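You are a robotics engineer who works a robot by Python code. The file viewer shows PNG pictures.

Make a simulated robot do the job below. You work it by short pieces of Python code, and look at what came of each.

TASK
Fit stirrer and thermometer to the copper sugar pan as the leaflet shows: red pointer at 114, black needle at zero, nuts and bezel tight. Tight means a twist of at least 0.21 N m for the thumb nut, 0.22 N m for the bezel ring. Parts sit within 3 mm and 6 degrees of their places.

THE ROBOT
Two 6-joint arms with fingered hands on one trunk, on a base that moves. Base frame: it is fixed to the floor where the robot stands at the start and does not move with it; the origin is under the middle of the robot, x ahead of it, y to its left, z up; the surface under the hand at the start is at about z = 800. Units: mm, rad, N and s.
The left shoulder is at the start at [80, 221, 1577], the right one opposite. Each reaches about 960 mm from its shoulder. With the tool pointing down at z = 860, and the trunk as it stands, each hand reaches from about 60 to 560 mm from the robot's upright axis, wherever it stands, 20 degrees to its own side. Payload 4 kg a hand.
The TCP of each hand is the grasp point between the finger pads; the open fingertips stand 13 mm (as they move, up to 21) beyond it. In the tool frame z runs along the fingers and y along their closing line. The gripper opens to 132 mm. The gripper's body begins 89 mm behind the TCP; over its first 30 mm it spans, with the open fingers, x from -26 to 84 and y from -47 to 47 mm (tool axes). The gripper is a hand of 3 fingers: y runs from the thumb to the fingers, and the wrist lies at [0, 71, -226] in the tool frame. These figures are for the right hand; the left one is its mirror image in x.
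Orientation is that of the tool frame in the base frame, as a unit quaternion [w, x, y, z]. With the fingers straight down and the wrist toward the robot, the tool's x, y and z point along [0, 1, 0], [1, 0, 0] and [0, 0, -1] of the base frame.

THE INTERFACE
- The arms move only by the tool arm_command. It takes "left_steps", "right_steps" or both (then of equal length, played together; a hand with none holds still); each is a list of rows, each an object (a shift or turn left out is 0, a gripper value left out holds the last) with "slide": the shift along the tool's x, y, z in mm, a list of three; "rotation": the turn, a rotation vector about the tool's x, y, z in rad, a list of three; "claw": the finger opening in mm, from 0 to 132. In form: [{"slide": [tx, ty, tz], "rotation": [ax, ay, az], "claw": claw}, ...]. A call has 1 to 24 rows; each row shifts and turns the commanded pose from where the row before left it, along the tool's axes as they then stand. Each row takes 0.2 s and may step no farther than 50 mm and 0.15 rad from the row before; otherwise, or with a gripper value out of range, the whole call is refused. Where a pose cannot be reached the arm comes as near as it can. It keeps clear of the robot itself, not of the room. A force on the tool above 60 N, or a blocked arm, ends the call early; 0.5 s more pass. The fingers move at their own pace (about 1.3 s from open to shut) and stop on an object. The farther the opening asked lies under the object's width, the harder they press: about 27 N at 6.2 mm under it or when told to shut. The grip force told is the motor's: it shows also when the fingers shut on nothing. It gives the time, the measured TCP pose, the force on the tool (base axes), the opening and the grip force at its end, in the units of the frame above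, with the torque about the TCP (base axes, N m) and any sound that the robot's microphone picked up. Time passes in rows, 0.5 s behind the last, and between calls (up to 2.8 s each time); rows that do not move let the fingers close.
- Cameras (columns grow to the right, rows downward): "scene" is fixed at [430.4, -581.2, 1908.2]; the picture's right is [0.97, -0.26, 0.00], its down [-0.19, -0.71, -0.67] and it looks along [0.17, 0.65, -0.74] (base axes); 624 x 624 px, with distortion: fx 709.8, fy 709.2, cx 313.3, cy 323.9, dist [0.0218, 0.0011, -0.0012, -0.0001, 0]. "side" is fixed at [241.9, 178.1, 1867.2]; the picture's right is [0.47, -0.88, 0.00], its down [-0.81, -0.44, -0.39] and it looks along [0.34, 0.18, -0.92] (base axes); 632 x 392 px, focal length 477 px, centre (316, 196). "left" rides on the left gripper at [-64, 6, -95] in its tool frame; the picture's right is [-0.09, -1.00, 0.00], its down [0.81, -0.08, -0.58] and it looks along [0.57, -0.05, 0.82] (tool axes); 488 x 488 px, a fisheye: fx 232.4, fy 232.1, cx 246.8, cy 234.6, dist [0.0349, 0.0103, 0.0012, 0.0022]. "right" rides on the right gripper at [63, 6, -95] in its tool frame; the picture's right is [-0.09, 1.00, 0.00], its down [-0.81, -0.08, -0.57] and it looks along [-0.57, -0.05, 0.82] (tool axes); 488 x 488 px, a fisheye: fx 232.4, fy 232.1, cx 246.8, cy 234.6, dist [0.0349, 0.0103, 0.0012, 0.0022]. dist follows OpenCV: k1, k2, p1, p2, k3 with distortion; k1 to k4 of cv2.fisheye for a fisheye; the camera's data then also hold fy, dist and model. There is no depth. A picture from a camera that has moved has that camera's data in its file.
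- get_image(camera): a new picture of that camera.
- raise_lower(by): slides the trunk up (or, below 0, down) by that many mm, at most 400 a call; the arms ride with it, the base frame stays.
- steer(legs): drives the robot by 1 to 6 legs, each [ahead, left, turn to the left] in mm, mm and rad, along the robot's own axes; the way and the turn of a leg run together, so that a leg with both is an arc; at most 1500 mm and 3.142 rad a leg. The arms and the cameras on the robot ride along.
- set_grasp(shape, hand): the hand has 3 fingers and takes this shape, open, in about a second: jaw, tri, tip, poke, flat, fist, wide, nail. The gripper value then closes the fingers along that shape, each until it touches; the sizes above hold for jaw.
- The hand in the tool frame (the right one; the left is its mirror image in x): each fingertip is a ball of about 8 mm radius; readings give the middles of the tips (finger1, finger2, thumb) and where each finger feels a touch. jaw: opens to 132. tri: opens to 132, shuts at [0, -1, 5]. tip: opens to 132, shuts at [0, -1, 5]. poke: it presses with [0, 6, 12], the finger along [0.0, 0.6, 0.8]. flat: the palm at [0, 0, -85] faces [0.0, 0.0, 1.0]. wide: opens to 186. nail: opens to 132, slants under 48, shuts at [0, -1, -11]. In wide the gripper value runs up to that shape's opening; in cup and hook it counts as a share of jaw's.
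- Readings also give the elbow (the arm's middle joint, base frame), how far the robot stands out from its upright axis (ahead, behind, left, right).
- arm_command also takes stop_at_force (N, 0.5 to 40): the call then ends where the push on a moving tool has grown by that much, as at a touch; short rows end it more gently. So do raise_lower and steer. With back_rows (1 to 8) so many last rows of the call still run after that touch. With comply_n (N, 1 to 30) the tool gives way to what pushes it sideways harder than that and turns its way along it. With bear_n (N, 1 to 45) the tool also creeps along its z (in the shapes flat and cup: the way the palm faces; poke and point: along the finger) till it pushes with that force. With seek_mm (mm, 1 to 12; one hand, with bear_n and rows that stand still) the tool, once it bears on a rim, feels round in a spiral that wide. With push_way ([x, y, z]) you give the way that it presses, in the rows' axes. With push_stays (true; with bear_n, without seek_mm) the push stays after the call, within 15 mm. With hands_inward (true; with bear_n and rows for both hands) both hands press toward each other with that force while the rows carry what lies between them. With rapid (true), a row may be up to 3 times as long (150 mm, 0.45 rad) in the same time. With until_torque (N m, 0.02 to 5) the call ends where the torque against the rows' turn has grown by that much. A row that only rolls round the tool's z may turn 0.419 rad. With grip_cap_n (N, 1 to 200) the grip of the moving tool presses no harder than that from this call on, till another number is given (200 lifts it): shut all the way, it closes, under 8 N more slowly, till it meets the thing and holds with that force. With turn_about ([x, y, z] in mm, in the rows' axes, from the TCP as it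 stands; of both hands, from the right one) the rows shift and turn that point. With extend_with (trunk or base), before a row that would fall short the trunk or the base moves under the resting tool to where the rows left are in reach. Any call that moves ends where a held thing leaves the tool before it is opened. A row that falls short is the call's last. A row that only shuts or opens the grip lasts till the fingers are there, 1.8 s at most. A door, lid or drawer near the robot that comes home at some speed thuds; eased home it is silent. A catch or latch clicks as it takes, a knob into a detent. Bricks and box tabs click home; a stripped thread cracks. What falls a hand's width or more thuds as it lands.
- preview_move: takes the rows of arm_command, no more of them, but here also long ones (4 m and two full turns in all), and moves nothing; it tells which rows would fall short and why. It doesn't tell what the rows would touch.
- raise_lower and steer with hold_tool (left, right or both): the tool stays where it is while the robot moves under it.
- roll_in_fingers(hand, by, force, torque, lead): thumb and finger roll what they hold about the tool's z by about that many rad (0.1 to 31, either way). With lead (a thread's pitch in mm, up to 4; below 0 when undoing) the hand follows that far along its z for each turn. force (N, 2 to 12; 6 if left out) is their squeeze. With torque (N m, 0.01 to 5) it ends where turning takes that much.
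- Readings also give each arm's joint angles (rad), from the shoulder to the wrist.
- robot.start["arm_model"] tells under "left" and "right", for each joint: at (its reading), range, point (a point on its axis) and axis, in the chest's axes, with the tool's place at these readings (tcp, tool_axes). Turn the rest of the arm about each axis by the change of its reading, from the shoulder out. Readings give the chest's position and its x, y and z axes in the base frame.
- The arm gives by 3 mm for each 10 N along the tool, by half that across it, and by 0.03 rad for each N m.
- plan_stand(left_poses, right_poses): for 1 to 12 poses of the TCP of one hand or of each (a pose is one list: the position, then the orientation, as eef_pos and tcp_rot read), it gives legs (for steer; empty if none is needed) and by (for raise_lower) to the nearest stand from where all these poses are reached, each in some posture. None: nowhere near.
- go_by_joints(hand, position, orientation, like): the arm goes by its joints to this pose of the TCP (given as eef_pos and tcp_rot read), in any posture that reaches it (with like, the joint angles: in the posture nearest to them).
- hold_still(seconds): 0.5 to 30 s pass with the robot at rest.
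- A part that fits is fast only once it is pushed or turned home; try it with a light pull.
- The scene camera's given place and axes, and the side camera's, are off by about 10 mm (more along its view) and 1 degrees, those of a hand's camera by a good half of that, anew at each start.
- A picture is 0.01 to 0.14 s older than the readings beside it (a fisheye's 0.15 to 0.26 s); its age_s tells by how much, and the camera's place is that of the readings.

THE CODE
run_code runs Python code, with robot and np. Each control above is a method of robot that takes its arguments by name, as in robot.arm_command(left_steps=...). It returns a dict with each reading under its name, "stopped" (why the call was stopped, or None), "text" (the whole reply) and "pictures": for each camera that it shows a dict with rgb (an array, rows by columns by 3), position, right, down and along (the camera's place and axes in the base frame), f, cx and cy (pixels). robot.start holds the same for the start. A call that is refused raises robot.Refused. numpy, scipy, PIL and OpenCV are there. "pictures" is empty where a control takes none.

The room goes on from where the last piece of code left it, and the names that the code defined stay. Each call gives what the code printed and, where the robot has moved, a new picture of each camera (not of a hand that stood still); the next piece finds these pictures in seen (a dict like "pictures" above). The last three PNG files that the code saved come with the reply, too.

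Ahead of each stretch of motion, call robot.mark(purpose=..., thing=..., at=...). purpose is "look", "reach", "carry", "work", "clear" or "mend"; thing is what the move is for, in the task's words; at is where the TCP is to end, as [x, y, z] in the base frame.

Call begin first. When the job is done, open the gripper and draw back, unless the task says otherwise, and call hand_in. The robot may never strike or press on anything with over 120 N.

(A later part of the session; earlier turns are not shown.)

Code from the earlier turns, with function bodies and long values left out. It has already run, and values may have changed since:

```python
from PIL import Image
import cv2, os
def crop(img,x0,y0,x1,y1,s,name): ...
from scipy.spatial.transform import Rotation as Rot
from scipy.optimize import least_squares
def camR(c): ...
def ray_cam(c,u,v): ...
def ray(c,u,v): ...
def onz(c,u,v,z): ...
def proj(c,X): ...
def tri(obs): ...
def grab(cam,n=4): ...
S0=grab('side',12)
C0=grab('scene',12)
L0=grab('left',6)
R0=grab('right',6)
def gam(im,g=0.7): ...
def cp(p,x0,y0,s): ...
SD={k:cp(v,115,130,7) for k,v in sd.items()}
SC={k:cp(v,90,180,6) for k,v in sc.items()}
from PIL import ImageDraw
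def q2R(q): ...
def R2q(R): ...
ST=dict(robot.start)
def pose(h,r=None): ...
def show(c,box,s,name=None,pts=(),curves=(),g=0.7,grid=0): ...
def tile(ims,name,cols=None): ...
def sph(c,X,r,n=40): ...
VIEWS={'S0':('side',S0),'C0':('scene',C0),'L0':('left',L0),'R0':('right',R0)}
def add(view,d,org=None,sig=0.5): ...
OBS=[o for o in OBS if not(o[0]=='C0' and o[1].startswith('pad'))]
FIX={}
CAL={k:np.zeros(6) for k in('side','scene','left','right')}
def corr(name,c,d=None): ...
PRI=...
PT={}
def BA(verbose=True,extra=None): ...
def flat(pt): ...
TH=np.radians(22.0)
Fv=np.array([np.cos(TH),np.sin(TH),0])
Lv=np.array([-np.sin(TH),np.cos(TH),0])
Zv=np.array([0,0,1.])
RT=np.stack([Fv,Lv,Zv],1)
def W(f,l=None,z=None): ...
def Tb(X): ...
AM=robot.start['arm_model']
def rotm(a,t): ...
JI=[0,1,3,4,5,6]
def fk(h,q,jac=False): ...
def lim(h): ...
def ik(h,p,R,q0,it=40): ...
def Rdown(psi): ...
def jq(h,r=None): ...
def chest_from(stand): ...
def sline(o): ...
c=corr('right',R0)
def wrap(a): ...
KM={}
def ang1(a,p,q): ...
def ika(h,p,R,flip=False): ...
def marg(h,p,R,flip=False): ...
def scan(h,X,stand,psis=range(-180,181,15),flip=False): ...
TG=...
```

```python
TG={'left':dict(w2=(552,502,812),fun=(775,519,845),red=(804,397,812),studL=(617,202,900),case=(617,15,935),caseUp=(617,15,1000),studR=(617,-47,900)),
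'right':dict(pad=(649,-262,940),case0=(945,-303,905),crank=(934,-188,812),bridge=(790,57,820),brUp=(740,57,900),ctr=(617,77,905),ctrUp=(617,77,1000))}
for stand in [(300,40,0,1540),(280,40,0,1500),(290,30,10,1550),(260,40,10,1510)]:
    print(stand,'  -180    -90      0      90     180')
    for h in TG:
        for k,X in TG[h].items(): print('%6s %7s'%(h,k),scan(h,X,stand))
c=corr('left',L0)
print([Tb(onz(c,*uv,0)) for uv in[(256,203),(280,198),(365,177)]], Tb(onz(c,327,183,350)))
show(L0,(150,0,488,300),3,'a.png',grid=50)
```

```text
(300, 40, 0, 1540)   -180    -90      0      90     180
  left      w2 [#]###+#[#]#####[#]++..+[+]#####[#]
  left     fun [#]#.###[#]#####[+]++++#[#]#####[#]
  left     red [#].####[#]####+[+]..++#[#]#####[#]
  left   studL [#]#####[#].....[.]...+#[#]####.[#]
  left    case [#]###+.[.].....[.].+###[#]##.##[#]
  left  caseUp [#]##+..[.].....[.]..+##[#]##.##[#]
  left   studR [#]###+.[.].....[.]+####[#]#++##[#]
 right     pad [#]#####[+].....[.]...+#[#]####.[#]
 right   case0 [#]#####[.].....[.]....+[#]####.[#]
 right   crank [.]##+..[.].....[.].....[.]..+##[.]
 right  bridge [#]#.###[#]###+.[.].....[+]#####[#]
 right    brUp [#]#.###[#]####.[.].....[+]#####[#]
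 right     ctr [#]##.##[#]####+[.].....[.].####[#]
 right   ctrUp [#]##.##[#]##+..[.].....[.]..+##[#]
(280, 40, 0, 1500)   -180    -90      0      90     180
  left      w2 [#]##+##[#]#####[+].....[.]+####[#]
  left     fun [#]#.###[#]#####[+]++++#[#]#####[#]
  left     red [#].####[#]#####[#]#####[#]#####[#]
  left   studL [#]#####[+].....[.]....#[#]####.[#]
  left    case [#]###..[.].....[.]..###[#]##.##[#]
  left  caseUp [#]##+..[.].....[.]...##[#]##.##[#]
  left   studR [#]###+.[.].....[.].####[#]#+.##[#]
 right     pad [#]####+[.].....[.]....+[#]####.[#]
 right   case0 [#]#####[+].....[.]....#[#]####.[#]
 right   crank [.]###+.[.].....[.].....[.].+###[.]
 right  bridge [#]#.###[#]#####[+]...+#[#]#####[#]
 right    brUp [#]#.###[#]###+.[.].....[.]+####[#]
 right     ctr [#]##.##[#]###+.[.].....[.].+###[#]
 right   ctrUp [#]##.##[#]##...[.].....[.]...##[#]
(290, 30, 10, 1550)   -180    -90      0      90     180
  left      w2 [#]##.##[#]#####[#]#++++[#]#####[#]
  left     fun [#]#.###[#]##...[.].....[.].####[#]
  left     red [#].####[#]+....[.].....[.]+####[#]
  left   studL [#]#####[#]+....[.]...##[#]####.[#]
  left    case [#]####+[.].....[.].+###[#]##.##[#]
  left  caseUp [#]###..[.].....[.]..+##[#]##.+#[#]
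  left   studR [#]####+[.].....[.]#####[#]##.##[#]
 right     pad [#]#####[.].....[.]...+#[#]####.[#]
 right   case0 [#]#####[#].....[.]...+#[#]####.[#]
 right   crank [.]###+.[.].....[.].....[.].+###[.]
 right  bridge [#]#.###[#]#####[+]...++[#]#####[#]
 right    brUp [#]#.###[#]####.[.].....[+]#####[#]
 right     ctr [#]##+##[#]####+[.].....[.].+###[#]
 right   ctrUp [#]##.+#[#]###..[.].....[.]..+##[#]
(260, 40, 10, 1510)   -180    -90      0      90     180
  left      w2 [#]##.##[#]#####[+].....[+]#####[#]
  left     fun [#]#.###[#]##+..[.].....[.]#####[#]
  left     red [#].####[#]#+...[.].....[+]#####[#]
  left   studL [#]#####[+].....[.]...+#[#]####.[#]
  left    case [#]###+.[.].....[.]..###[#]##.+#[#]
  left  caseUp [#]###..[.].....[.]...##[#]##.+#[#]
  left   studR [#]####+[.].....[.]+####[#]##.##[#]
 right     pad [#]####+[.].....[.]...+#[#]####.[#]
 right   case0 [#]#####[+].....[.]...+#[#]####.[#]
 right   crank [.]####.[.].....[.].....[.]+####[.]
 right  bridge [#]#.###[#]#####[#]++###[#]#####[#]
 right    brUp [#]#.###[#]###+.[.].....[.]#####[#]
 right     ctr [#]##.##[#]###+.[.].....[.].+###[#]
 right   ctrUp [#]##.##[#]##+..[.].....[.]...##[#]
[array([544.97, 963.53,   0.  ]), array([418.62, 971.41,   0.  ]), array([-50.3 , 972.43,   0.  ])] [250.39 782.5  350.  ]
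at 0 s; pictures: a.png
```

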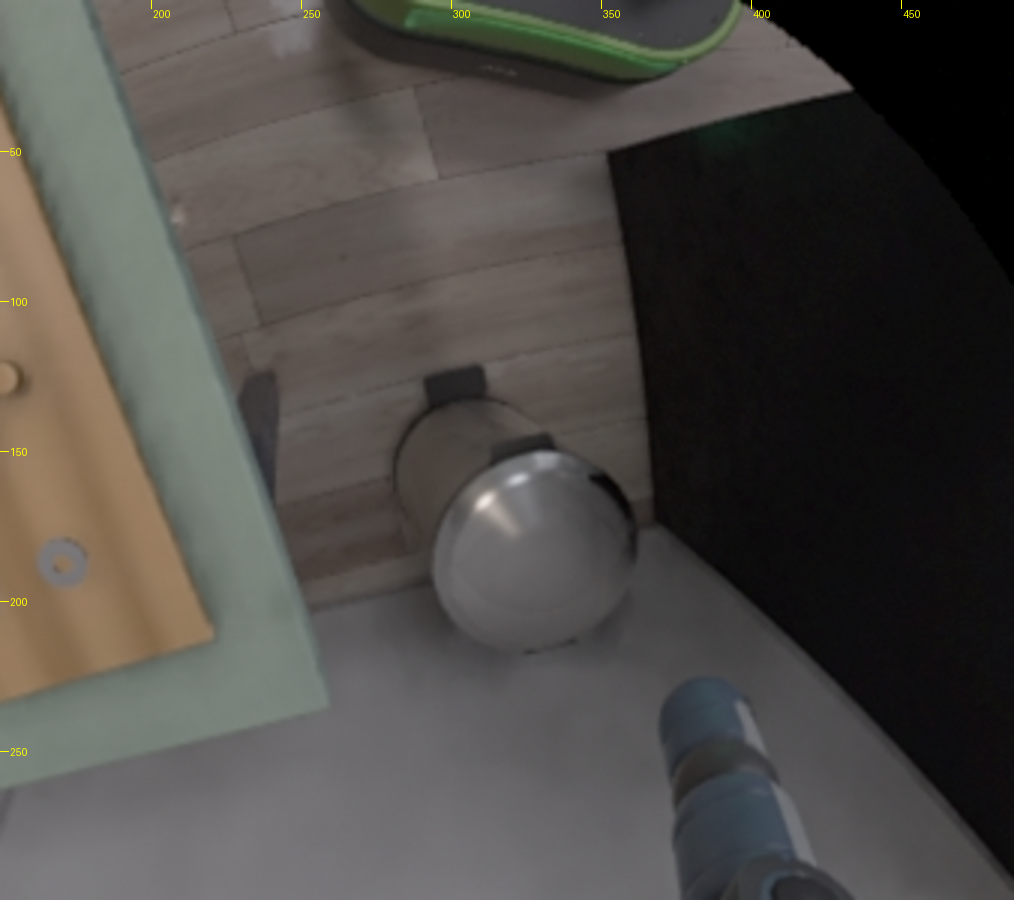

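```python
from scipy.ndimage import gaussian_filter1d
from scipy.spatial.transform import Slerp
CMD={h:pose(h) for h in('left','right')}; CLAW={'left':132.,'right':132.}
LOG=[]
def chest(r=None):
    r=r or ST; A=np.array(r['chest axes']).T; U,_,Vt=np.linalg.svd(A); return np.array(r['chest position']),U@Vt
def psi_of(R): y=Tb(R[:,1]); return np.degrees(np.arctan2(y[1],y[0]))
def tilt_of(R): return np.degrees(np.arccos(np.clip(-R[2,2],-1,1)))
def rep(hs=('left','right')):
    for h in hs:
        p,R=pose(h); print(h,'T',Tb(p).round(1),'psi %.1f tilt %.1f'%(psi_of(R),tilt_of(R)),'d_cmd',Tb(p-CMD[h][0]).round(1),'%.1f deg'%np.degrees(Rot.from_matrix(R@CMD[h][1].T).magnitude()),'F',Tb(ST[h+'_wrist_force']).round(1),'Tq',Tb(ST[h+'_wrist_torque']).round(2),'gap',ST[h+'_finger_gap'],'grip',ST[h+'_grip_force'])
KNOWN=set(robot.start.keys())
def upd(r,hs=()):
    LOG.append({k:v for k,v in r.items() if k!='pictures'})
    for k,v in r.items():
        if k!='pictures': ST[k]=v
    if r.get('stopped'): print('STOPPED:',r['stopped'])
    ex={k:v for k,v in r.items() if k not in KNOWN}
    if ex: print('extra',ex)
    return r
def sync(*hs):
    for h in hs or('left','right'): CMD[h]=pose(h)
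def traj(h,wps,sig=0.8,wrow=0.135):
    # wps: (p,R,mm per row[,claw]); returns the poses and openings row by row
    ps=[CMD[h][0]];Rs=[CMD[h][1]];ts=[0.];cs=[CLAW[h]]
    for w in wps:
        p=np.array(w[0],float);R=Rs[-1] if w[1] is None else w[1]
        dt=max(np.linalg.norm(p-ps[-1])/w[2],Rot.from_matrix(R@Rs[-1].T).magnitude()/wrow,1e-3)
        ps.append(p);Rs.append(R);ts.append(ts[-1]+dt);cs.append(w[3] if len(w)>3 and w[3] is not None else cs[-1])
    pad=1.6*sig; N=max(1,int(np.ceil(ts[-1]+2*pad-0.5))); K=20
    tt=np.linspace(-pad-4,ts[-1]+pad+4,int((ts[-1]+2*pad+8)*K)); tc=np.clip(tt,0,ts[-1])
    Pp=np.stack([np.interp(tc,ts,np.array(ps)[:,i]) for i in range(3)],1); Q=Slerp(ts,Rot.from_matrix(Rs))(tc).as_quat()
    for i in range(1,len(Q)):
        if Q[i]@Q[i-1]<0: Q[i]*=-1
    if sig>0: Pp=gaussian_filter1d(Pp,sig*K,axis=0,mode='nearest',truncate=2.2);Q=gaussian_filter1d(Q,sig*K,axis=0,mode='nearest',truncate=2.2)
    out=[]
    for t in np.linspace(-pad,ts[-1]+pad,N+1)[1:]:
        out.append((np.array([np.interp(t,tt,Pp[:,i]) for i in range(3)]),Rot.from_quat([np.interp(t,tt,Q[:,i]) for i in range(4)]).as_matrix(),float(np.interp(t,ts,cs))))
    out[-1]=(ps[-1],Rs[-1],cs[-1]); return out
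def rows_of(h,tr):
    p,R=CMD[h]; c=CLAW[h]; rows=[]
    for p2,R2,c2 in tr:
        row={'slide':[round(float(x),3) for x in (p2-p)@R],'rotation':[round(float(x),5) for x in Rot.from_matrix(R.T@R2).as_rotvec()]}
        if abs(c2-c)>1e-6: row['claw']=round(float(c2),1)
        rows.append(row); p,R,c=p2,R2,c2
    return rows
def check(h,tr,v=False):
    pc,Rc=chest(); ms=[]
    for p,R,c in tr:
        m,q=marg(h,(p-pc)@Rc,Rc.T@R); ms.append(m)
        if v: print(Tb(p).round(0),'%.0f %.0f'%(psi_of(R),tilt_of(R)),'%.2f'%m,q)
    return min(ms)
def play(trs,minm=0.0,**kw):
    n=max(len(t) for t in trs.values())
    for h in trs:
        trs[h]=list(trs[h])+[trs[h][-1]]*(n-len(trs[h])); m=check(h,trs[h])
        if m<minm: check(h,trs[h],True); raise Exception('margin %s %.2f'%(h,m))
    nc=int(np.ceil(n/24)); sz=int(np.ceil(n/nc))
    for i in range(0,n,sz):
        a={h+'_steps':rows_of(h,t[i:i+sz]) for h,t in trs.items()}
        r=upd(robot.arm_command(**a,**kw))
        for h,t in trs.items(): e=t[i:i+sz][-1]; CMD[h]=(e[0],e[1]); CLAW[h]=e[2]
        if r.get('stopped'): sync(*trs); break
    rep(tuple(trs)); return r
def go(h,wps,sig=0.8,**kw): return play({h:traj(h,wps,sig)},**kw)
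def jwps(h,p,R,n=8,v=42,claw=None,lift=0):
    pc,Rc=chest(); p0,R0_=CMD[h]
    q0,_=ika(h,(p0-pc)@Rc,Rc.T@R0_); q1,_=ika(h,(p-pc)@Rc,Rc.T@R); out=[]
    for s in np.linspace(0,1,n+1)[1:]:
        a,B=fk(h,q0+(q1-q0)*s); U,_,Vt=np.linalg.svd(B)
        out.append((pc+Rc@a+Zv*lift*np.sin(np.pi*s),Rc@U@Vt,v,None if claw is None else CLAW[h]+(claw-CLAW[h])*s))
    out[-1]=(p,R,v,claw); return out
def mark(purpose,thing,at): robot.mark(purpose=purpose,thing=thing,at=[float(round(x,1)) for x in at])
STAND=(280,45)
def pre(X,psi,dz=77):  # pose now that lands on table pose X after the drive and the lowering
    return np.array([X[0]-STAND[0],X[1]-STAND[1]+2.5,X[2]+dz]),RT.T@Rdown(psi)
pl,Rl=pre((690,470,940),-110); pr,Rr=pre((630,-262,1000),150)
tl=traj('left',jwps('left',pl,Rl)); tr=traj('right',jwps('right',pr,Rr,lift=15))
print(check('left',tl,True)); print(check('right',tr,True))
print(robot.preview_move(left_steps=rows_of('left',tl)[:24])['text']); print(robot.preview_move(right_steps=rows_of('right',tr)[:24])['text'])
```

```text
[450. 483. 984.] -23 0 0.05 [ 1.05  0.2   1.46 -0.65 -1.96 -1.24]
[458. 473. 984.] -28 1 0.08 [ 1.03  0.18  1.48 -0.65 -1.93 -1.29]
[470. 456. 983.] -35 3 0.12 [ 0.99  0.16  1.51 -0.64 -1.89 -1.36]
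[482. 438. 983.] -42 4 0.16 [ 0.94  0.14  1.55 -0.63 -1.84 -1.43]
[492. 420. 984.] -50 5 0.21 [ 0.9   0.12  1.58 -0.62 -1.8  -1.51]
[501. 402. 985.] -58 6 0.26 [ 0.86  0.1   1.61 -0.6  -1.75 -1.59]
[508. 385. 986.] -65 6 0.30 [ 0.81  0.08  1.64 -0.59 -1.71 -1.66]
[515. 367. 988.] -73 7 0.35 [ 0.77  0.05  1.67 -0.58 -1.66 -1.74]
[520. 350. 990.] -81 7 0.39 [ 0.73  0.03  1.71 -0.57 -1.62 -1.82]
[525. 333. 993.] -89 7 0.44 [ 0.68  0.01  1.74 -0.56 -1.57 -1.9 ]
[529. 316. 996.] -96 6 0.48 [ 0.64 -0.01  1.77 -0.55 -1.52 -1.97]
[532. 300. 999.] -104 5 0.53 [ 0.6  -0.03  1.8  -0.54 -1.48 -2.05]
[ 535.  284. 1004.] -112 4 0.58 [ 0.55 -0.06  1.84 -0.53 -1.43 -2.13]
[ 537.  269. 1008.] -119 3 0.62 [ 0.51 -0.08  1.87 -0.51 -1.39 -2.21]
[ 539.  255. 1013.] -126 1 0.67 [ 0.47 -0.1   1.9  -0.5  -1.34 -2.28]
[ 540.  245. 1016.] -131 0 0.65 [ 0.44 -0.11  1.92 -0.5  -1.31 -2.33]
[ 540.  243. 1017.] -132 0 0.64 [ 0.43 -0.12  1.92 -0.49 -1.31 -2.34]
0.0502574833355347
[ 532. -203.  986.] -21 1 0.01 [-0.39  0.71  0.65  0.27 -2.    0.4 ]
[ 535. -208.  983.] -18 5 0.01 [-0.38  0.67  0.72  0.26 -2.    0.32]
[ 540. -214.  979.] -14 10 0.03 [-0.35  0.62  0.81  0.23 -1.98  0.18]
[ 544. -222.  975.] -9 16 0.06 [-0.32  0.57  0.88  0.21 -1.94  0.04]
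[ 545. -229.  974.] -4 21 0.09 [-0.3   0.52  0.97  0.19 -1.92 -0.11]
[ 543. -237.  975.] 1 26 0.12 [-0.27  0.47  1.05  0.17 -1.89 -0.25]
[ 539. -244.  977.] 7 30 0.15 [-0.24  0.42  1.12  0.15 -1.85 -0.4 ]
[ 531. -252.  980.] 13 34 0.18 [-0.21  0.37  1.2   0.13 -1.82 -0.55]
[ 522. -259.  984.] 21 37 0.22 [-0.18  0.32  1.28  0.1  -1.79 -0.7 ]
[ 509. -267.  988.] 29 39 0.25 [-0.16  0.27  1.35  0.08 -1.76 -0.85]
[ 494. -274.  992.] 38 41 0.28 [-0.13  0.22  1.43  0.06 -1.73 -1.  ]
[ 477. -282.  996.] 48 42 0.32 [-0.1   0.17  1.51  0.04 -1.69 -1.14]
[ 459. -290. 1000.] 58 42 0.35 [-0.07  0.12  1.58  0.02 -1.66 -1.29]
[ 438. -299. 1004.] 68 41 0.38 [-0.04  0.07  1.66 -0.01 -1.62 -1.44]
[ 417. -308. 1008.] 77 39 0.42 [-0.02  0.02  1.73 -0.03 -1.59 -1.59]
[ 394. -318. 1012.] 85 37 0.45 [ 0.01 -0.03  1.8  -0.05 -1.55 -1.74]
[ 371. -328. 1016.] 93 34 0.49 [ 0.04 -0.08  1.88 -0.07 -1.52 -1.88]
[ 347. -339. 1021.] 99 30 0.53 [ 0.07 -0.13  1.95 -0.09 -1.48 -2.03]
[ 323. -351. 1028.] 105 26 0.54 [ 0.09 -0.18  2.02 -0.11 -1.45 -2.17]
[ 299. -364. 1035.] 110 21 0.47 [ 0.12 -0.23  2.09 -0.13 -1.41 -2.32]
[ 275. -376. 1044.] 115 16 0.40 [ 0.15 -0.29  2.17 -0.15 -1.37 -2.46]
[ 251. -390. 1055.] 120 10 0.33 [ 0.17 -0.33  2.24 -0.18 -1.34 -2.6 ]
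[ 229. -403. 1067.] 124 5 0.27 [ 0.2  -0.38  2.3  -0.19 -1.3  -2.73]
[ 215. -411. 1075.] 127 1 0.18 [ 0.22 -0.42  2.34 -0.2  -1.26 -2.82]
[ 210. -413. 1077.] 128 0 0.15 [ 0.23 -0.43  2.35 -0.2  -1.25 -2.85]
0.0055237012636490945
every row is in reach
left fingertips at the last pose, as now bent (base frame): [[372.0, 360.0, 1013.0], [394.0, 352.0, 1013.0], [434.0, 496.0, 1015.0]]
every row is in reach
right fingertips at the last pose, as now bent (base frame): [[281.0, -273.0, 1071.0], [294.0, -253.0, 1072.0], [415.0, -340.0, 1071.0]]
at 0 s; pictures: scene, side
```

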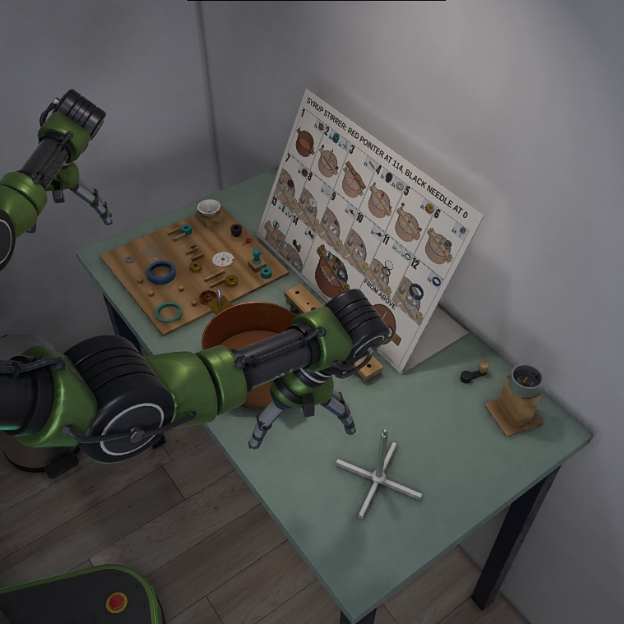

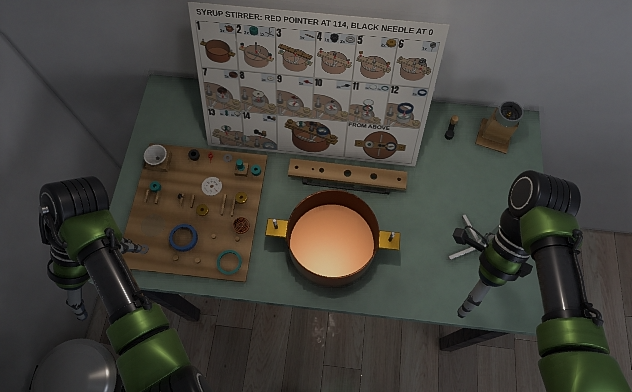

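```python
pl,Rl=pre((695,480,975),-105,0); pr,Rr=pre((635,-275,1005),145,0)
mark('reach','spacer and paddle',W(695,480,975))
r=upd(robot.set_grasp(shape='tip',hand='left')); print(r['text'])
tl=traj('left',jwps('left',pl,Rl,claw=60,lift=10)); tr=traj('right',jwps('right',pr,Rr,lift=35,claw=60),wrow=0.145)
print(len(tl),len(tr))
r=play({'left':tl,'right':tr}); print(r['text'])
```

```text
clock: 0.9
left_eef_pos: [232.9, 619.0, 984.2]
left_tcp_rot: [0.0, 0.707, 0.707, -0.002]
left_wrist_force: [-0.3, 0.3, 0.0]
left_wrist_torque: [0.01, -0.01, 0.02]
left_finger_gap: 131.8
left_grip_force: 0.0
left_shape: tip
left_fingertips: [[-12.2, 74.1, 5.3], [12.0, 73.6, 5.4], [-0.3, -75.0, 3.3]]
left_joint angles: [1.063, 0.194, 0.0, 1.475, -0.654, -1.967, -1.23]
left_elbow: [131.3, 315.8, 1215.4]
right_eef_pos: [567.9, 12.1, 986.4]
right_tcp_rot: [-0.001, 0.707, 0.707, 0.0]
right_wrist_force: [-0.6, -0.4, 0.0]
right_wrist_torque: [-0.02, 0.0, 0.04]
right_finger_gap: 132.1
right_grip_force: 0.1
right_shape: jaw
right_fingertips: [[12.2, 74.2, 5.2], [-12.0, 73.8, 4.6], [-0.1, -75.3, 3.6]]
right_joint angles: [-0.394, 0.714, 0.0, 0.658, 0.278, -2.016, 0.431]
right_elbow: [333.5, -115.1, 1318.4]
trunk travel left (down, up): [-829.0, 11.0]
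robot x, y, heading: [0.0, 2.5, 0.003]
stands out: [703.0, 290.0, 670.0, 312.0]
chest position: [5.0, 2.7, 1576.7]
chest axes: [[1.0, 0.0, -0.0024], [0.0, 1.0, -0.0016], [0.0024, 0.0016, 1.0]]
16 23
extra {"left joints allow a turn about the tool's z of": [0.524, -1.222], "right joints allow a turn about the tool's z of": [1.396, -0.175]}
left T [547.5 250.5 974.9] psi -126.9 tilt 0.1 d_cmd [-1.2  0.4 -0.1] 0.1 deg F [-1.1 -0.2 -0.5] Tq [0.04 0.02 0.05] gap 59.4 grip 0.0
right T [ 208.2 -426.9 1006.4] psi 123.1 tilt 0.3 d_cmd [-2.1  0.5  1.4] 0.3 deg F [-0.1  0.1 -0.1] Tq [ 0.    0.01 -0.02] gap 60.2 grip 0.1
clock: 6.8
left_eef_pos: [413.8, 437.4, 974.9]
left_tcp_rot: [0.0, 0.992, -0.13, 0.001]
left_wrist_force: [-0.9, -0.6, -0.5]
left_wrist_torque: [0.03, 0.03, 0.05]
left_finger_gap: 59.4
left_grip_force: 0.0
left_shape: tip
left_fingertips: [[-12.5, 37.7, 5.1], [12.3, 37.7, 5.1], [0.3, -38.9, 4.4]]
left_joint angles: [0.44, -0.093, 0.0, 1.782, -0.546, -1.243, -2.21]
left_elbow: [81.3, 222.3, 1200.9]
right_eef_pos: [352.9, -317.8, 1006.4]
right_tcp_rot: [0.002, -0.463, 0.887, -0.001]
right_wrist_force: [-0.1, 0.1, -0.1]
right_wrist_torque: [0.0, 0.01, -0.02]
right_finger_gap: 60.2
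right_grip_force: 0.1
right_shape: jaw
right_fingertips: [[11.4, 37.2, 5.2], [-11.5, 37.9, 4.7], [0.5, -39.3, 3.7]]
right_joint angles: [0.262, -0.436, 0.0, 2.15, -0.253, -1.056, -2.745]
right_elbow: [-40.3, -189.1, 1220.6]
left joints allow a turn about the tool's z of: [0.524, -1.222]
right joints allow a turn about the tool's z of: [1.396, -0.175]
trunk travel left (down, up): [-829.0, 11.0]
robot x, y, heading: [0.0, 2.5, 0.003]
stands out: [460.0, 290.0, 511.0, 393.0]
chest position: [2.1, -0.1, 1576.7]
chest axes: [[1.0, 0.0, -0.001], [0.0, 1.0, -0.0003], [0.001, 0.0003, 1.0]]
at 7 s; pictures: scene, right, left, side
```

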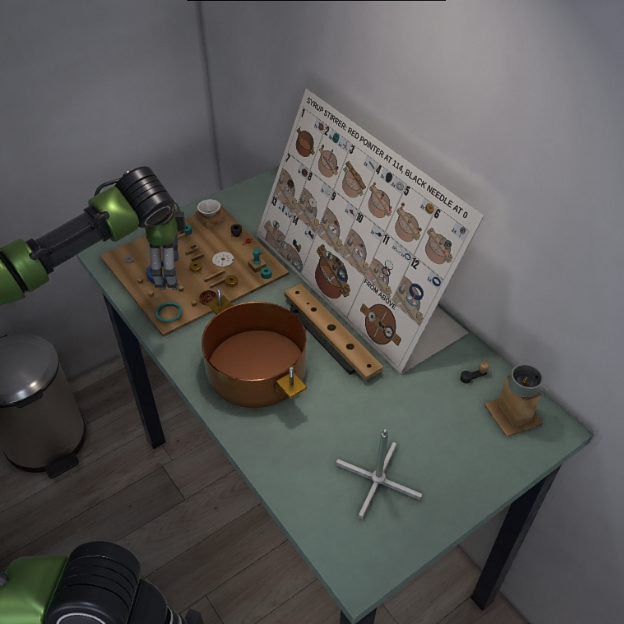

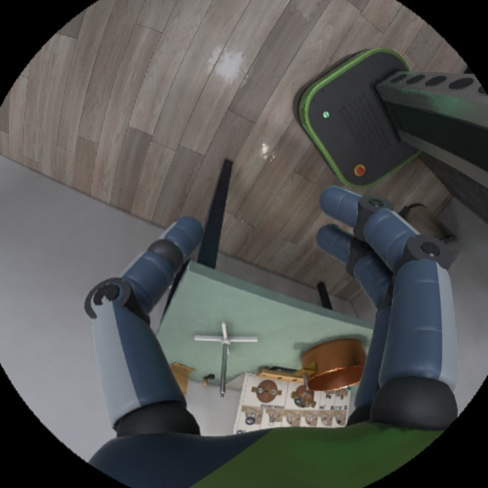

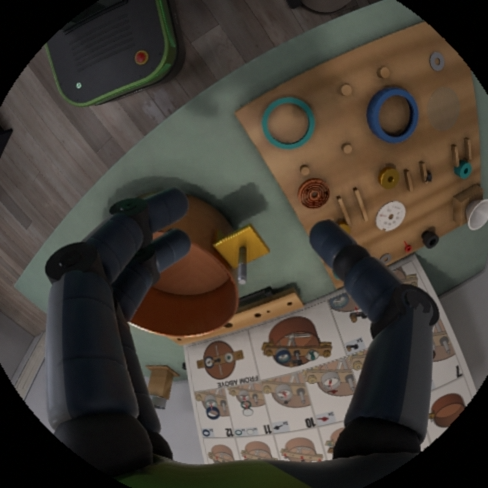

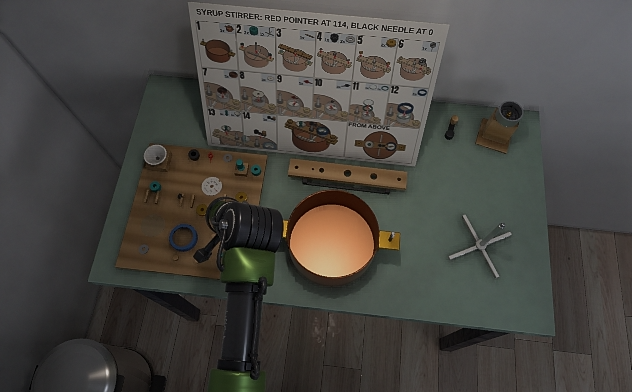

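```python
def snap(name,cam,n=3):
    c=grab(cam,n)
    if cam in('left','right'): c['tool']=pose(cam); c['tips']=np.array(ST[cam+'_fingertips']); c['q']=jq(cam)
    c['cam']=cam; VIEWS[name]=(cam,c); return corr(cam,c)
def V(name): return corr(*VIEWS[name])
snap('L1','left',4);snap('R1','right',3);snap('S1','side',6);snap('C1','scene',6)
for n in('L1','R1'):
    c=VIEWS[n][1];p,R=c['tool']; print((c['position']-p)@R,np.degrees(Rot.from_matrix(R.T@camR(c)).as_rotvec()))
for h,c in(('left',L0),('right',R0)):
    p,R=pose(h,robot.start); print((c['position']-p)@R,np.degrees(Rot.from_matrix(R.T@camR(c)).as_rotvec())); p,R=pose(h,LOG[0]); print((c['position']-p)@R)
def warp(c,O,ax,ay,w,h_,s,g=0.7):
    # picture of the plane through O (picture middle), ax to the right, ay upward; s px per mm
    xs=(np.arange(int(w*s))+.5)/s-w/2; ys=h_/2-(np.arange(int(h_*s))+.5)/s
    X=O+xs[None,:,None]*ax+ys[:,None,None]*ay; uv=proj(c,X).astype(np.float32)
    im=cv2.remap(c.get('f32',c['rgb'].astype(np.float32)),uv[...,0],uv[...,1],cv2.INTER_CUBIC)
    return im if g is None else gam(im,g)
def ortho(c,ctr,w,h_=None,s=5,grid=10,g=0.7,pts=(),circ=(),name=None,label=''):
    h_=h_ or w; f,l,z=ctr; im=Image.fromarray(warp(c,W(ctr),-Lv,Fv,w,h_,s,g)); d=ImageDraw.Draw(im)
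    T=lambda ff,ll:((l+w/2-ll)*s,(f+h_/2-ff)*s)
    if grid:
        for ll in np.arange(np.ceil((l-w/2)/grid)*grid,l+w/2,grid):
            x=T(0,ll)[0]; d.line([x,0,x,7],fill='yellow'); d.text((x-8,8),'%d'%ll,fill='yellow')
        for ff in np.arange(np.ceil((f-h_/2)/grid)*grid,f+h_/2,grid):
            y=T(ff,0)[1]; d.line([0,y,7,y],fill='yellow'); d.text((9,y-5),'%d'%ff,fill='yellow')
    for p in pts:
        x,y=T(p[0],p[1]); d.line([x-5,y,x+5,y],fill='red'); d.line([x,y-5,x,y+5],fill='red')
    for ff,ll,r in circ:
        for t in np.linspace(0,2*np.pi,36,endpoint=False):
            x,y=T(ff+r*np.cos(t),ll+r*np.sin(t)); d.ellipse([x-.8,y-.8,x+.8,y+.8],fill='red')
    if label: d.text((im.width-70,im.height-14),label,fill='cyan')
    if name: im.save(name)
    return im
LFo=W(910.5,151,968); LFy=W(145,0,330)/np.hypot(145,330)
Image.fromarray(warp(V('L1'),LFo,-Lv,LFy,530,370,2.8)).save('a.png')
show(V('C1'),(190,275,400,420),7,'b.png',grid=10)
show(V('L1'),(200,80,488,290),5,'c.png',grid=10)
```

```text
[-63.66   3.86 -97.33] [-26.44  29.14 -92.07]
[ 64.01   7.04 -95.59] [-26.46 -28.97  92.06]
[-61.87   5.53 -94.74] [-26.69  29.09 -91.97]
[-62.27   5.73 -94.74]
[ 64.63   4.47 -95.32] [-26.64 -29.23  91.98]
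[ 64.44   4.36 -95.42]
at 7 s; pictures: a.png, b.png, c.png
```

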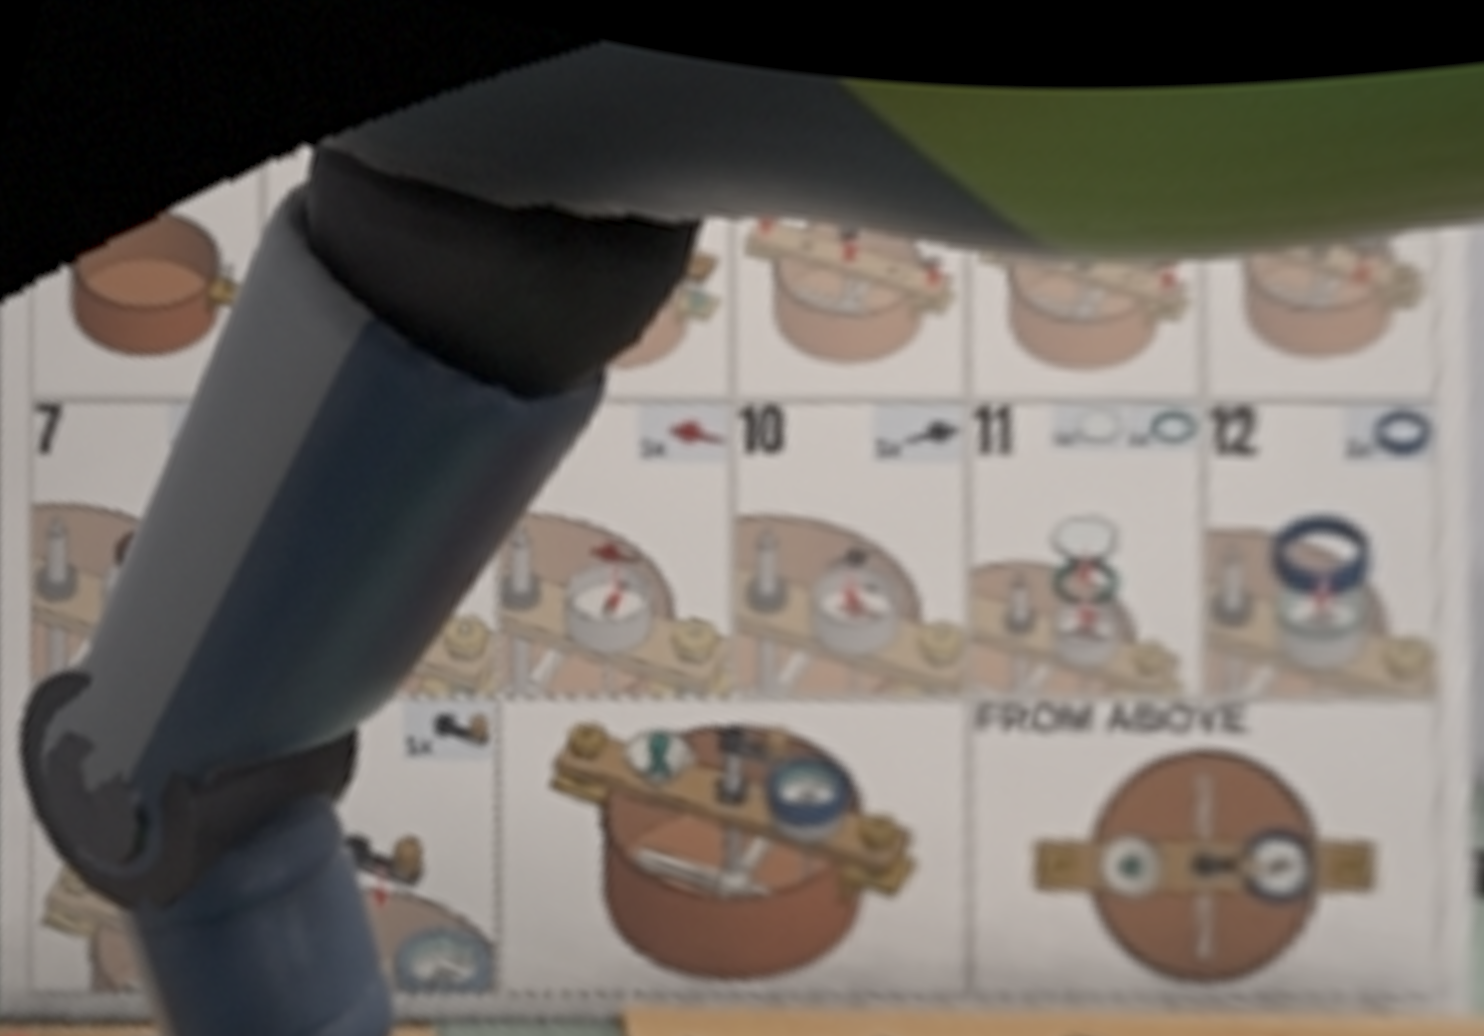

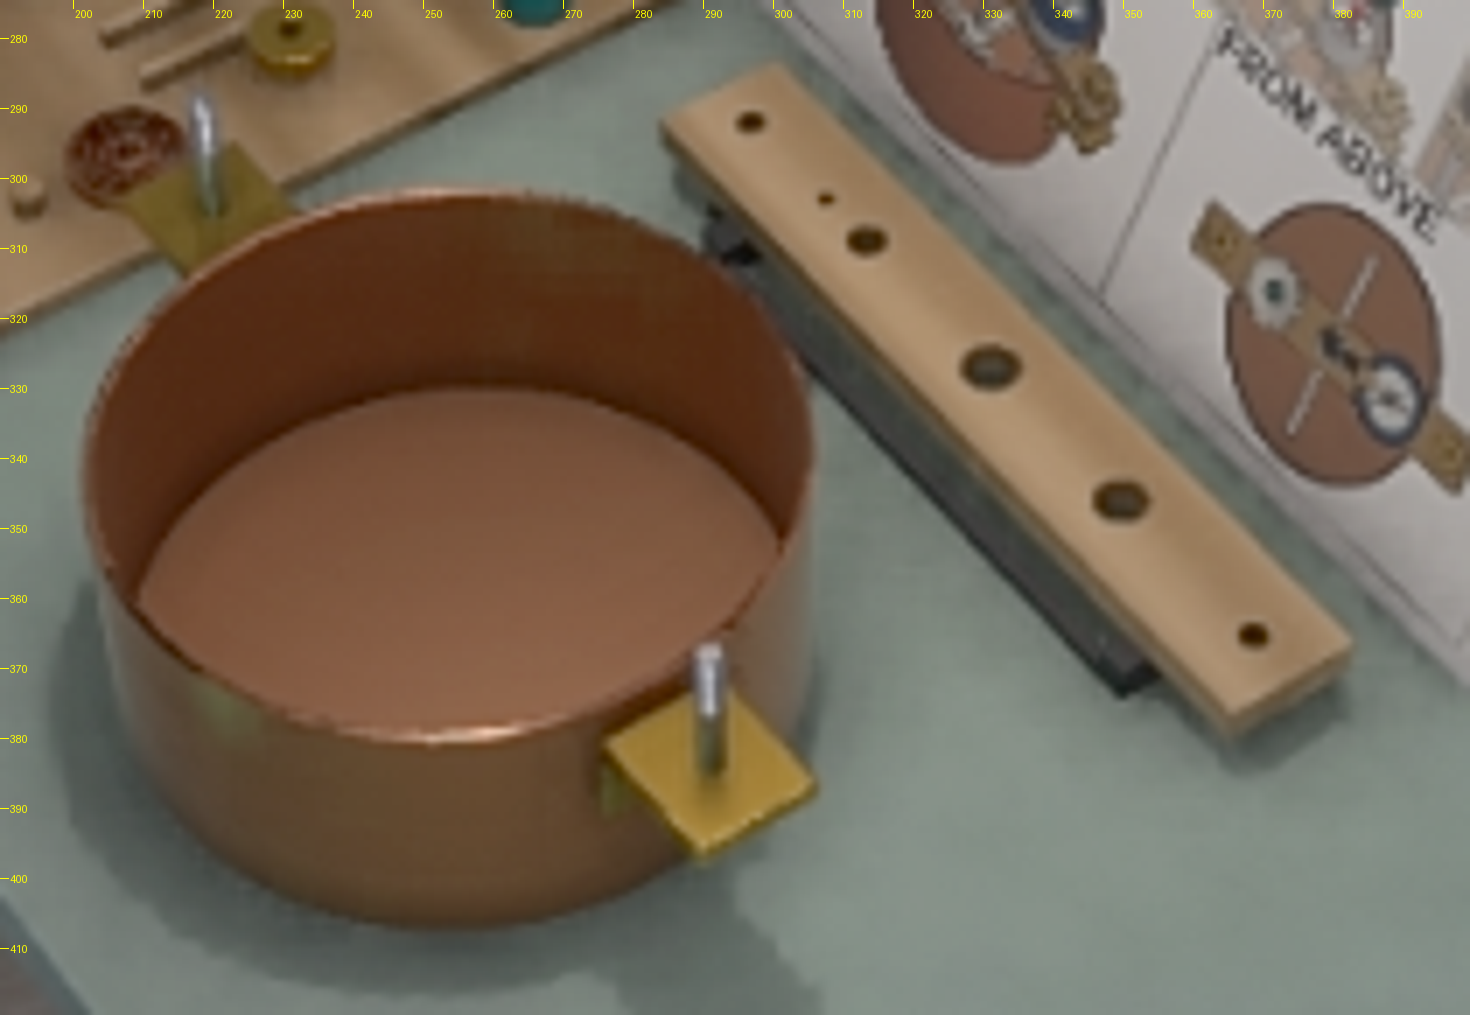

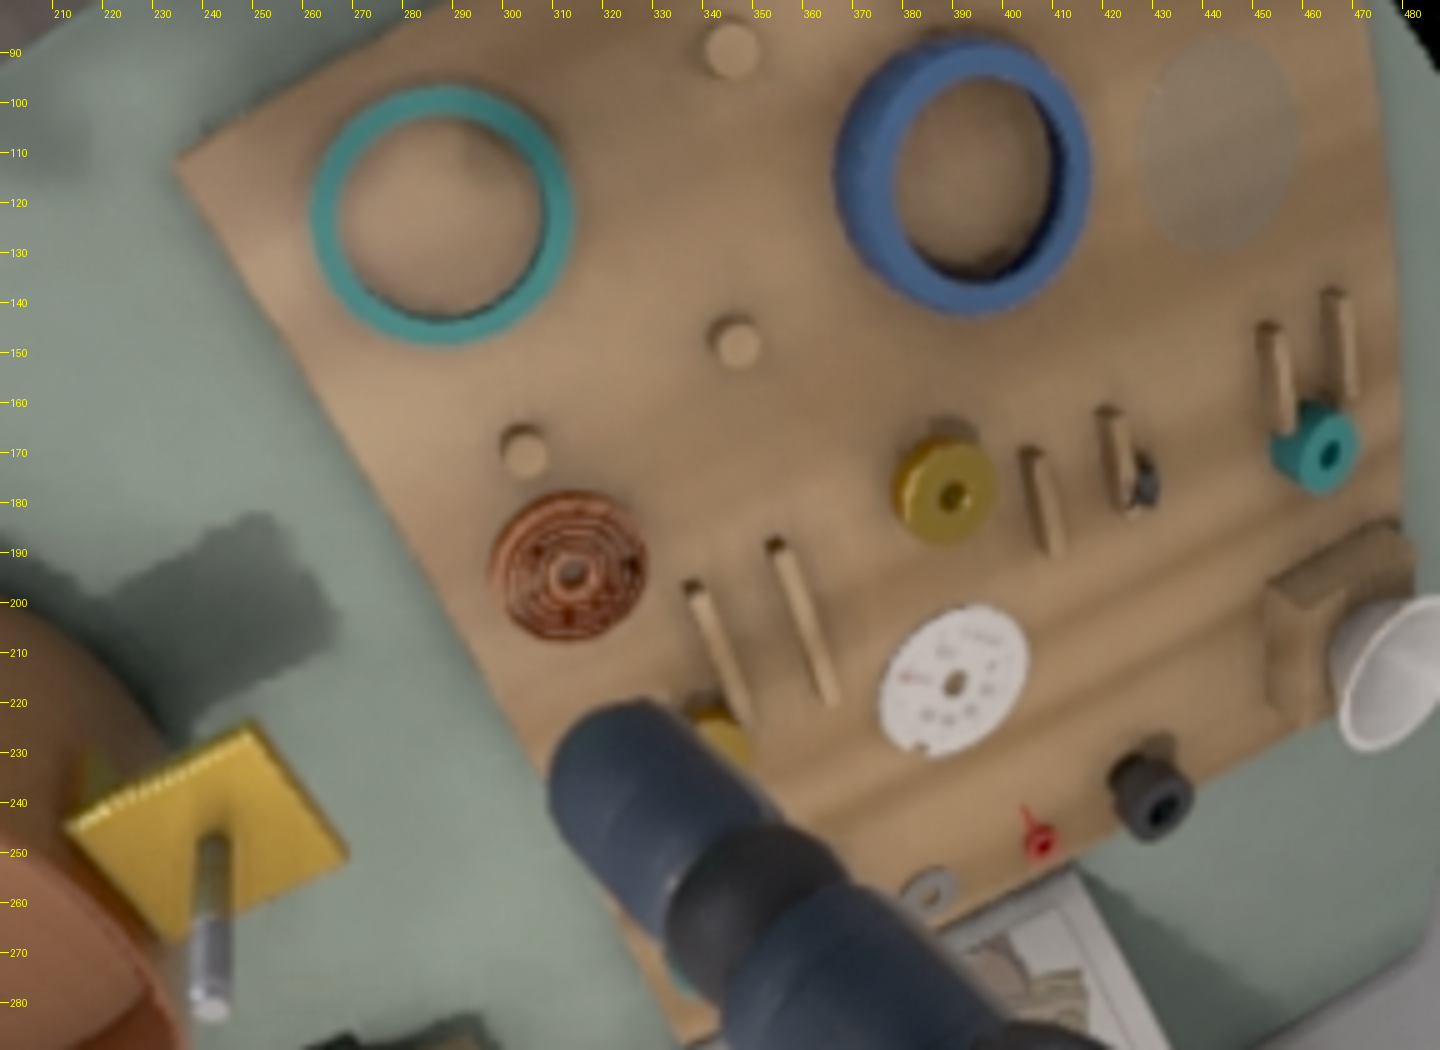

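```python
def samp(c,X):
    uv=proj(c,X).astype(np.float32); im=c.get('f32'); im=c['rgb'].astype(np.float32) if im is None else im
    return cv2.remap(im,uv[...,0],uv[...,1],cv2.INTER_CUBIC)
def fitc(c,ctr,r,d=2.0,arc=(0,360),fixr=False,fn=None,pol=0,n=72,it=3,axes=None):
    # circle in a level plane; ctr in table coords; arc in table angles; fn maps rgb to a scalar, pol the sign of its outward slope
    f,l,z=ctr; arcs=[arc] if np.isscalar(arc[0]) else arc
    th=np.radians(np.concatenate([np.arange(a,b,360/n) for a,b in arcs])); u=np.stack([np.cos(th),np.sin(th)],1)
    for k in range(it):
        dd=d if k==0 else min(d,max(0.9,d/2)); rs=r+np.linspace(-dd,dd,41)
        X=np.concatenate([np.array([f,l])+rs[None,:,None]*u[:,None,:],np.full((len(th),41,1),z)],2)@RT.T
        I=np.sqrt(np.clip(samp(c,X),1,255))*16
        if fn: 
            G=np.gradient(gaussian_filter1d(fn(I),1.5,axis=1,mode='nearest'),axis=1); G=G*pol if pol else abs(G)
        else: G=np.linalg.norm(np.gradient(gaussian_filter1d(I,1.5,axis=1,mode='nearest'),axis=1),axis=2)
        j=G.argmax(1); ok=(j>1)&(j<39); w=np.sqrt(np.clip(G.max(1),0,None)); 
        if ok.sum()<6: return np.array([f,l,z]),r,9.,0
        pts=(np.array([f,l])+rs[j][:,None]*u)[ok]; w=np.minimum(w[ok]/np.median(w[ok]),1.2)
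        s=least_squares(lambda x:w*(np.linalg.norm(pts-x[:2],axis=1)-(r if fixr else x[2])),[f,l,r],loss='cauchy',f_scale=0.25)
        f,l=s.x[:2]; r=r if fixr else s.x[2]
    return np.array([f,l,z]),r,float(np.median(abs(s.fun))),ok.mean()
add('L1',dict(gask=(287.5,122.3),coil=(313.6,193.8),n2=(389.7,178.4),dial=(390,215.8),bez=(394.5,114.5),w1=(385,258),red=(407.7,247.7),bush=(431.2,241.5),spB=(465,169.7),glass=(442.7,108),trayFR=(234.3,112.7),p1=(304,170),p2=(346.6,148.2),p3=(345.6,89.5),studL=(241.3,280.6),lugL=(241.6,247.5),lugLa=(249.3,222.7),lugLb=(269,250)),sig=0.6)
add('C1',dict(lugL=(219.7,304.3),lugLb=(222.7,294.7),lugLa=(206.5,303.3),studR=(290.5,367.5),lugR=(290.6,383.8),lugRa=(289.7,396),lugRb=(306,386.3),brC=(330.7,326.8),brF=(349.3,345.8),brT=(313,308.7)),sig=0.5)
add('S0',dict(lugL=(105,738),lugLa=(53,775),lugLb=(63,692),studR=(690,768),lugR=(678,799),lugRa=(723,849),lugRb=(726,763),brC=(462,465),brF=(593,481),brT=(332,450)),(255,80,5),0.5)
BA(extra=flat)
print({k:Tb(v).round(1).tolist() for k,v in PT.items()})
mark('reach','spacer and paddle',W(695,480,975))
r=upd(robot.steer(legs=[[267.3,96.2,0.381]])); sync(); rep(); print(r['robot x, y, heading'],Tb(r['chest position']),r['stands out'])
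```

```text
side [ 2.16 -6.46  2.69] [-0.72 -0.32 -0.15]
scene [-0.05  4.05 -5.74] [-0.04 -0.23 -0.53]
left [-0.55 -3.83  4.51] [-0.13 -0.35  0.41]
right [-4.98  0.06 -1.39] [-0.12 -0.18 -0.37]
res ('C0', 'tabFL') [-0.68 -3.66]
{'bez': [588.7, 417.5, 823.9], 'black': [688.4, 447.1, 820.8], 'brL': [792.2, 182.4, 825.2], 'brP': [792.0, 142.3, 825.5], 'brR': [788.2, -65.9, 825.2], 'bush': [797.2, 434.7, 833.1], 'case': [946.3, -303.4, 916.9], 'coil': [634.3, 292.1, 817.6], 'crH': [935.5, -188.4, 811.5], 'crK': [973.0, -197.8, 823.8], 'dial': [725.6, 379.8, 813.0], 'fun': [777.0, 521.3, 847.2], 'gask': [544.8, 304.2, 814.3], 'glass': [612.2, 496.8, 811.9], 'hub': [649.5, -262.0, 816.5], 'leafR': [839.0, -107.5, 804.3], 'n1': [700.8, 301.9, 824.1], 'n2': [659.4, 387.4, 825.0], 'p1': [601.3, 295.1, 816.8], 'p2': [601.3, 350.4, 816.9], 'p3': [541.0, 375.5, 817.5], 'p4': [541.2, 425.5, 817.3], 'padA': [612.6, -192.1, 809.8], 'padB': [719.2, -224.2, 809.7], 'padC': [580.1, -299.1, 809.6], 'plug': [775.8, 314.8, 856.7], 'red': [805.7, 398.7, 814.1], 'shaft': [649.5, -261.2, 959.2], 'spA': [776.5, 279.0, 824.7], 'spB': [706.6, 512.5, 824.3], 'stFL': [920.3, -256.4, 801.2], 'stFR': [900.3, -331.4, 803.3], 'studL': [618.2, 201.5, 923.9], 'tabBR': [1034.0, -421.7, 799.9], 'tabFL': [470.6, 615.3, 798.8], 'tabFR': [469.0, -420.6, 799.9], 'trayBR': [825.2, 260.9, 806.6], 'trayFL': [507.8, 558.9, 806.8], 'trayFR': [507.7, 261.0, 806.4], 'w1': [804.9, 355.8, 813.4], 'w2': [553.9, 503.8, 813.4], 'brC': [789.6, 58.3, 826.5], 'brF': [788.2, -4.9, 826.7], 'brT': [790.8, 121.3, 826.3], 'lugL': [616.8, 202.0, 878.9], 'lugLa': [598.1, 223.1, 874.7], 'lugLb': [636.6, 223.6, 876.6], 'lugR': [616.0, -47.4, 879.6], 'lugRa': [598.1, -68.1, 878.3], 'lugRb': [635.7, -67.5, 877.8], 'studR': [616.8, -46.3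, 924.6]}
left T [694.3 478.1 974.8] psi -105.5 tilt 0.0 d_cmd [0. 0. 0.] 0.0 deg F [-0.7 -0.1  0.8] Tq [0.01 0.03 0.02] gap 59.4 grip 0.1
right T [ 625.4 -278.7 1005.8] psi 144.6 tilt 0.1 d_cmd [0. 0. 0.] 0.0 deg F [0.2 0.2 0.3] Tq [-0.01  0.03  0.  ] gap 60.2 grip 0.0
[240.7, 142.6, 0.369] [ 279.57   43.54 1576.7 ] [461.0, 290.0, 511.0, 392.0]
at 9 s; pictures: scene, right, left, side
```

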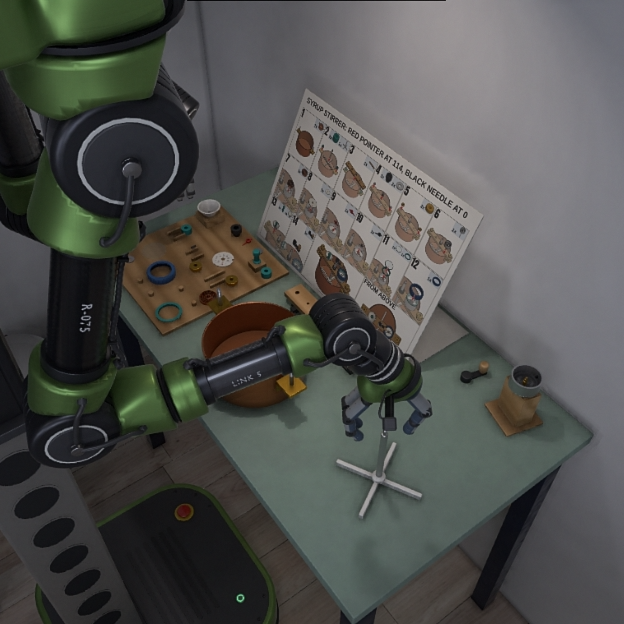

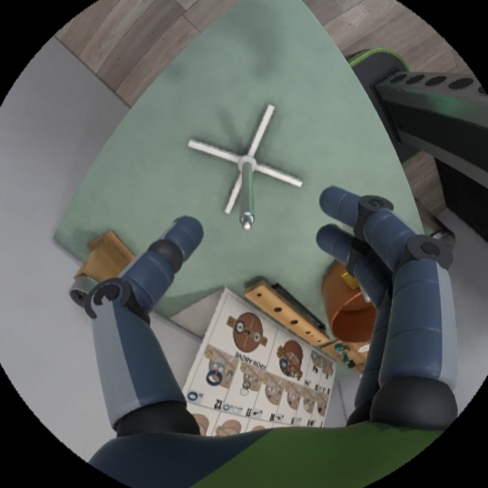

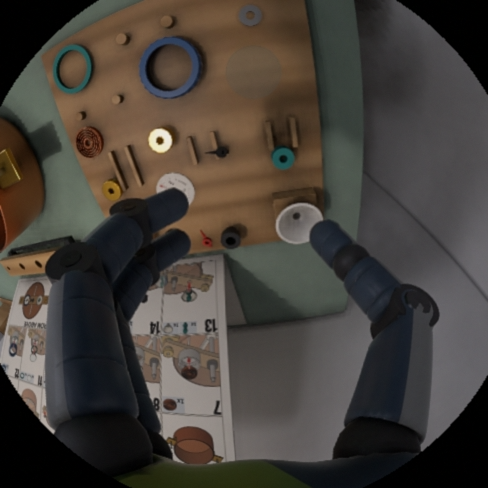

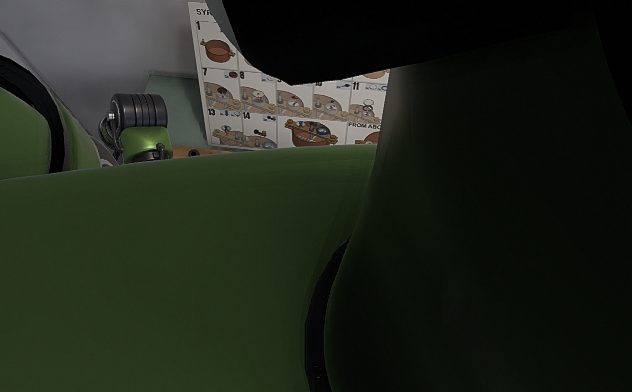

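```python
L2=snap('L2','left',4);R2=snap('R2','right',4)
for n in('L2','R2'):
    c=VIEWS[n][1];p,R=c['tool']; print((c['position']-p)@R,np.degrees(Rot.from_matrix(R.T@camR(c)).as_rotvec()))
show(L2,(35,0,335,260),5,'a.png',grid=10,pts=[proj(L2,PT[k]) for k in PT])
show(R2,(175,90,320,240),7,'b.png',grid=10,pts=[proj(R2,PT[k]) for k in PT])
```

```text
[-62.6    6.11 -94.7 ] [-26.46  29.33 -91.94]
[ 61.84   4.78 -95.93] [-26.54 -29.16  91.96]
at 9 s; pictures: a.png, b.png
```

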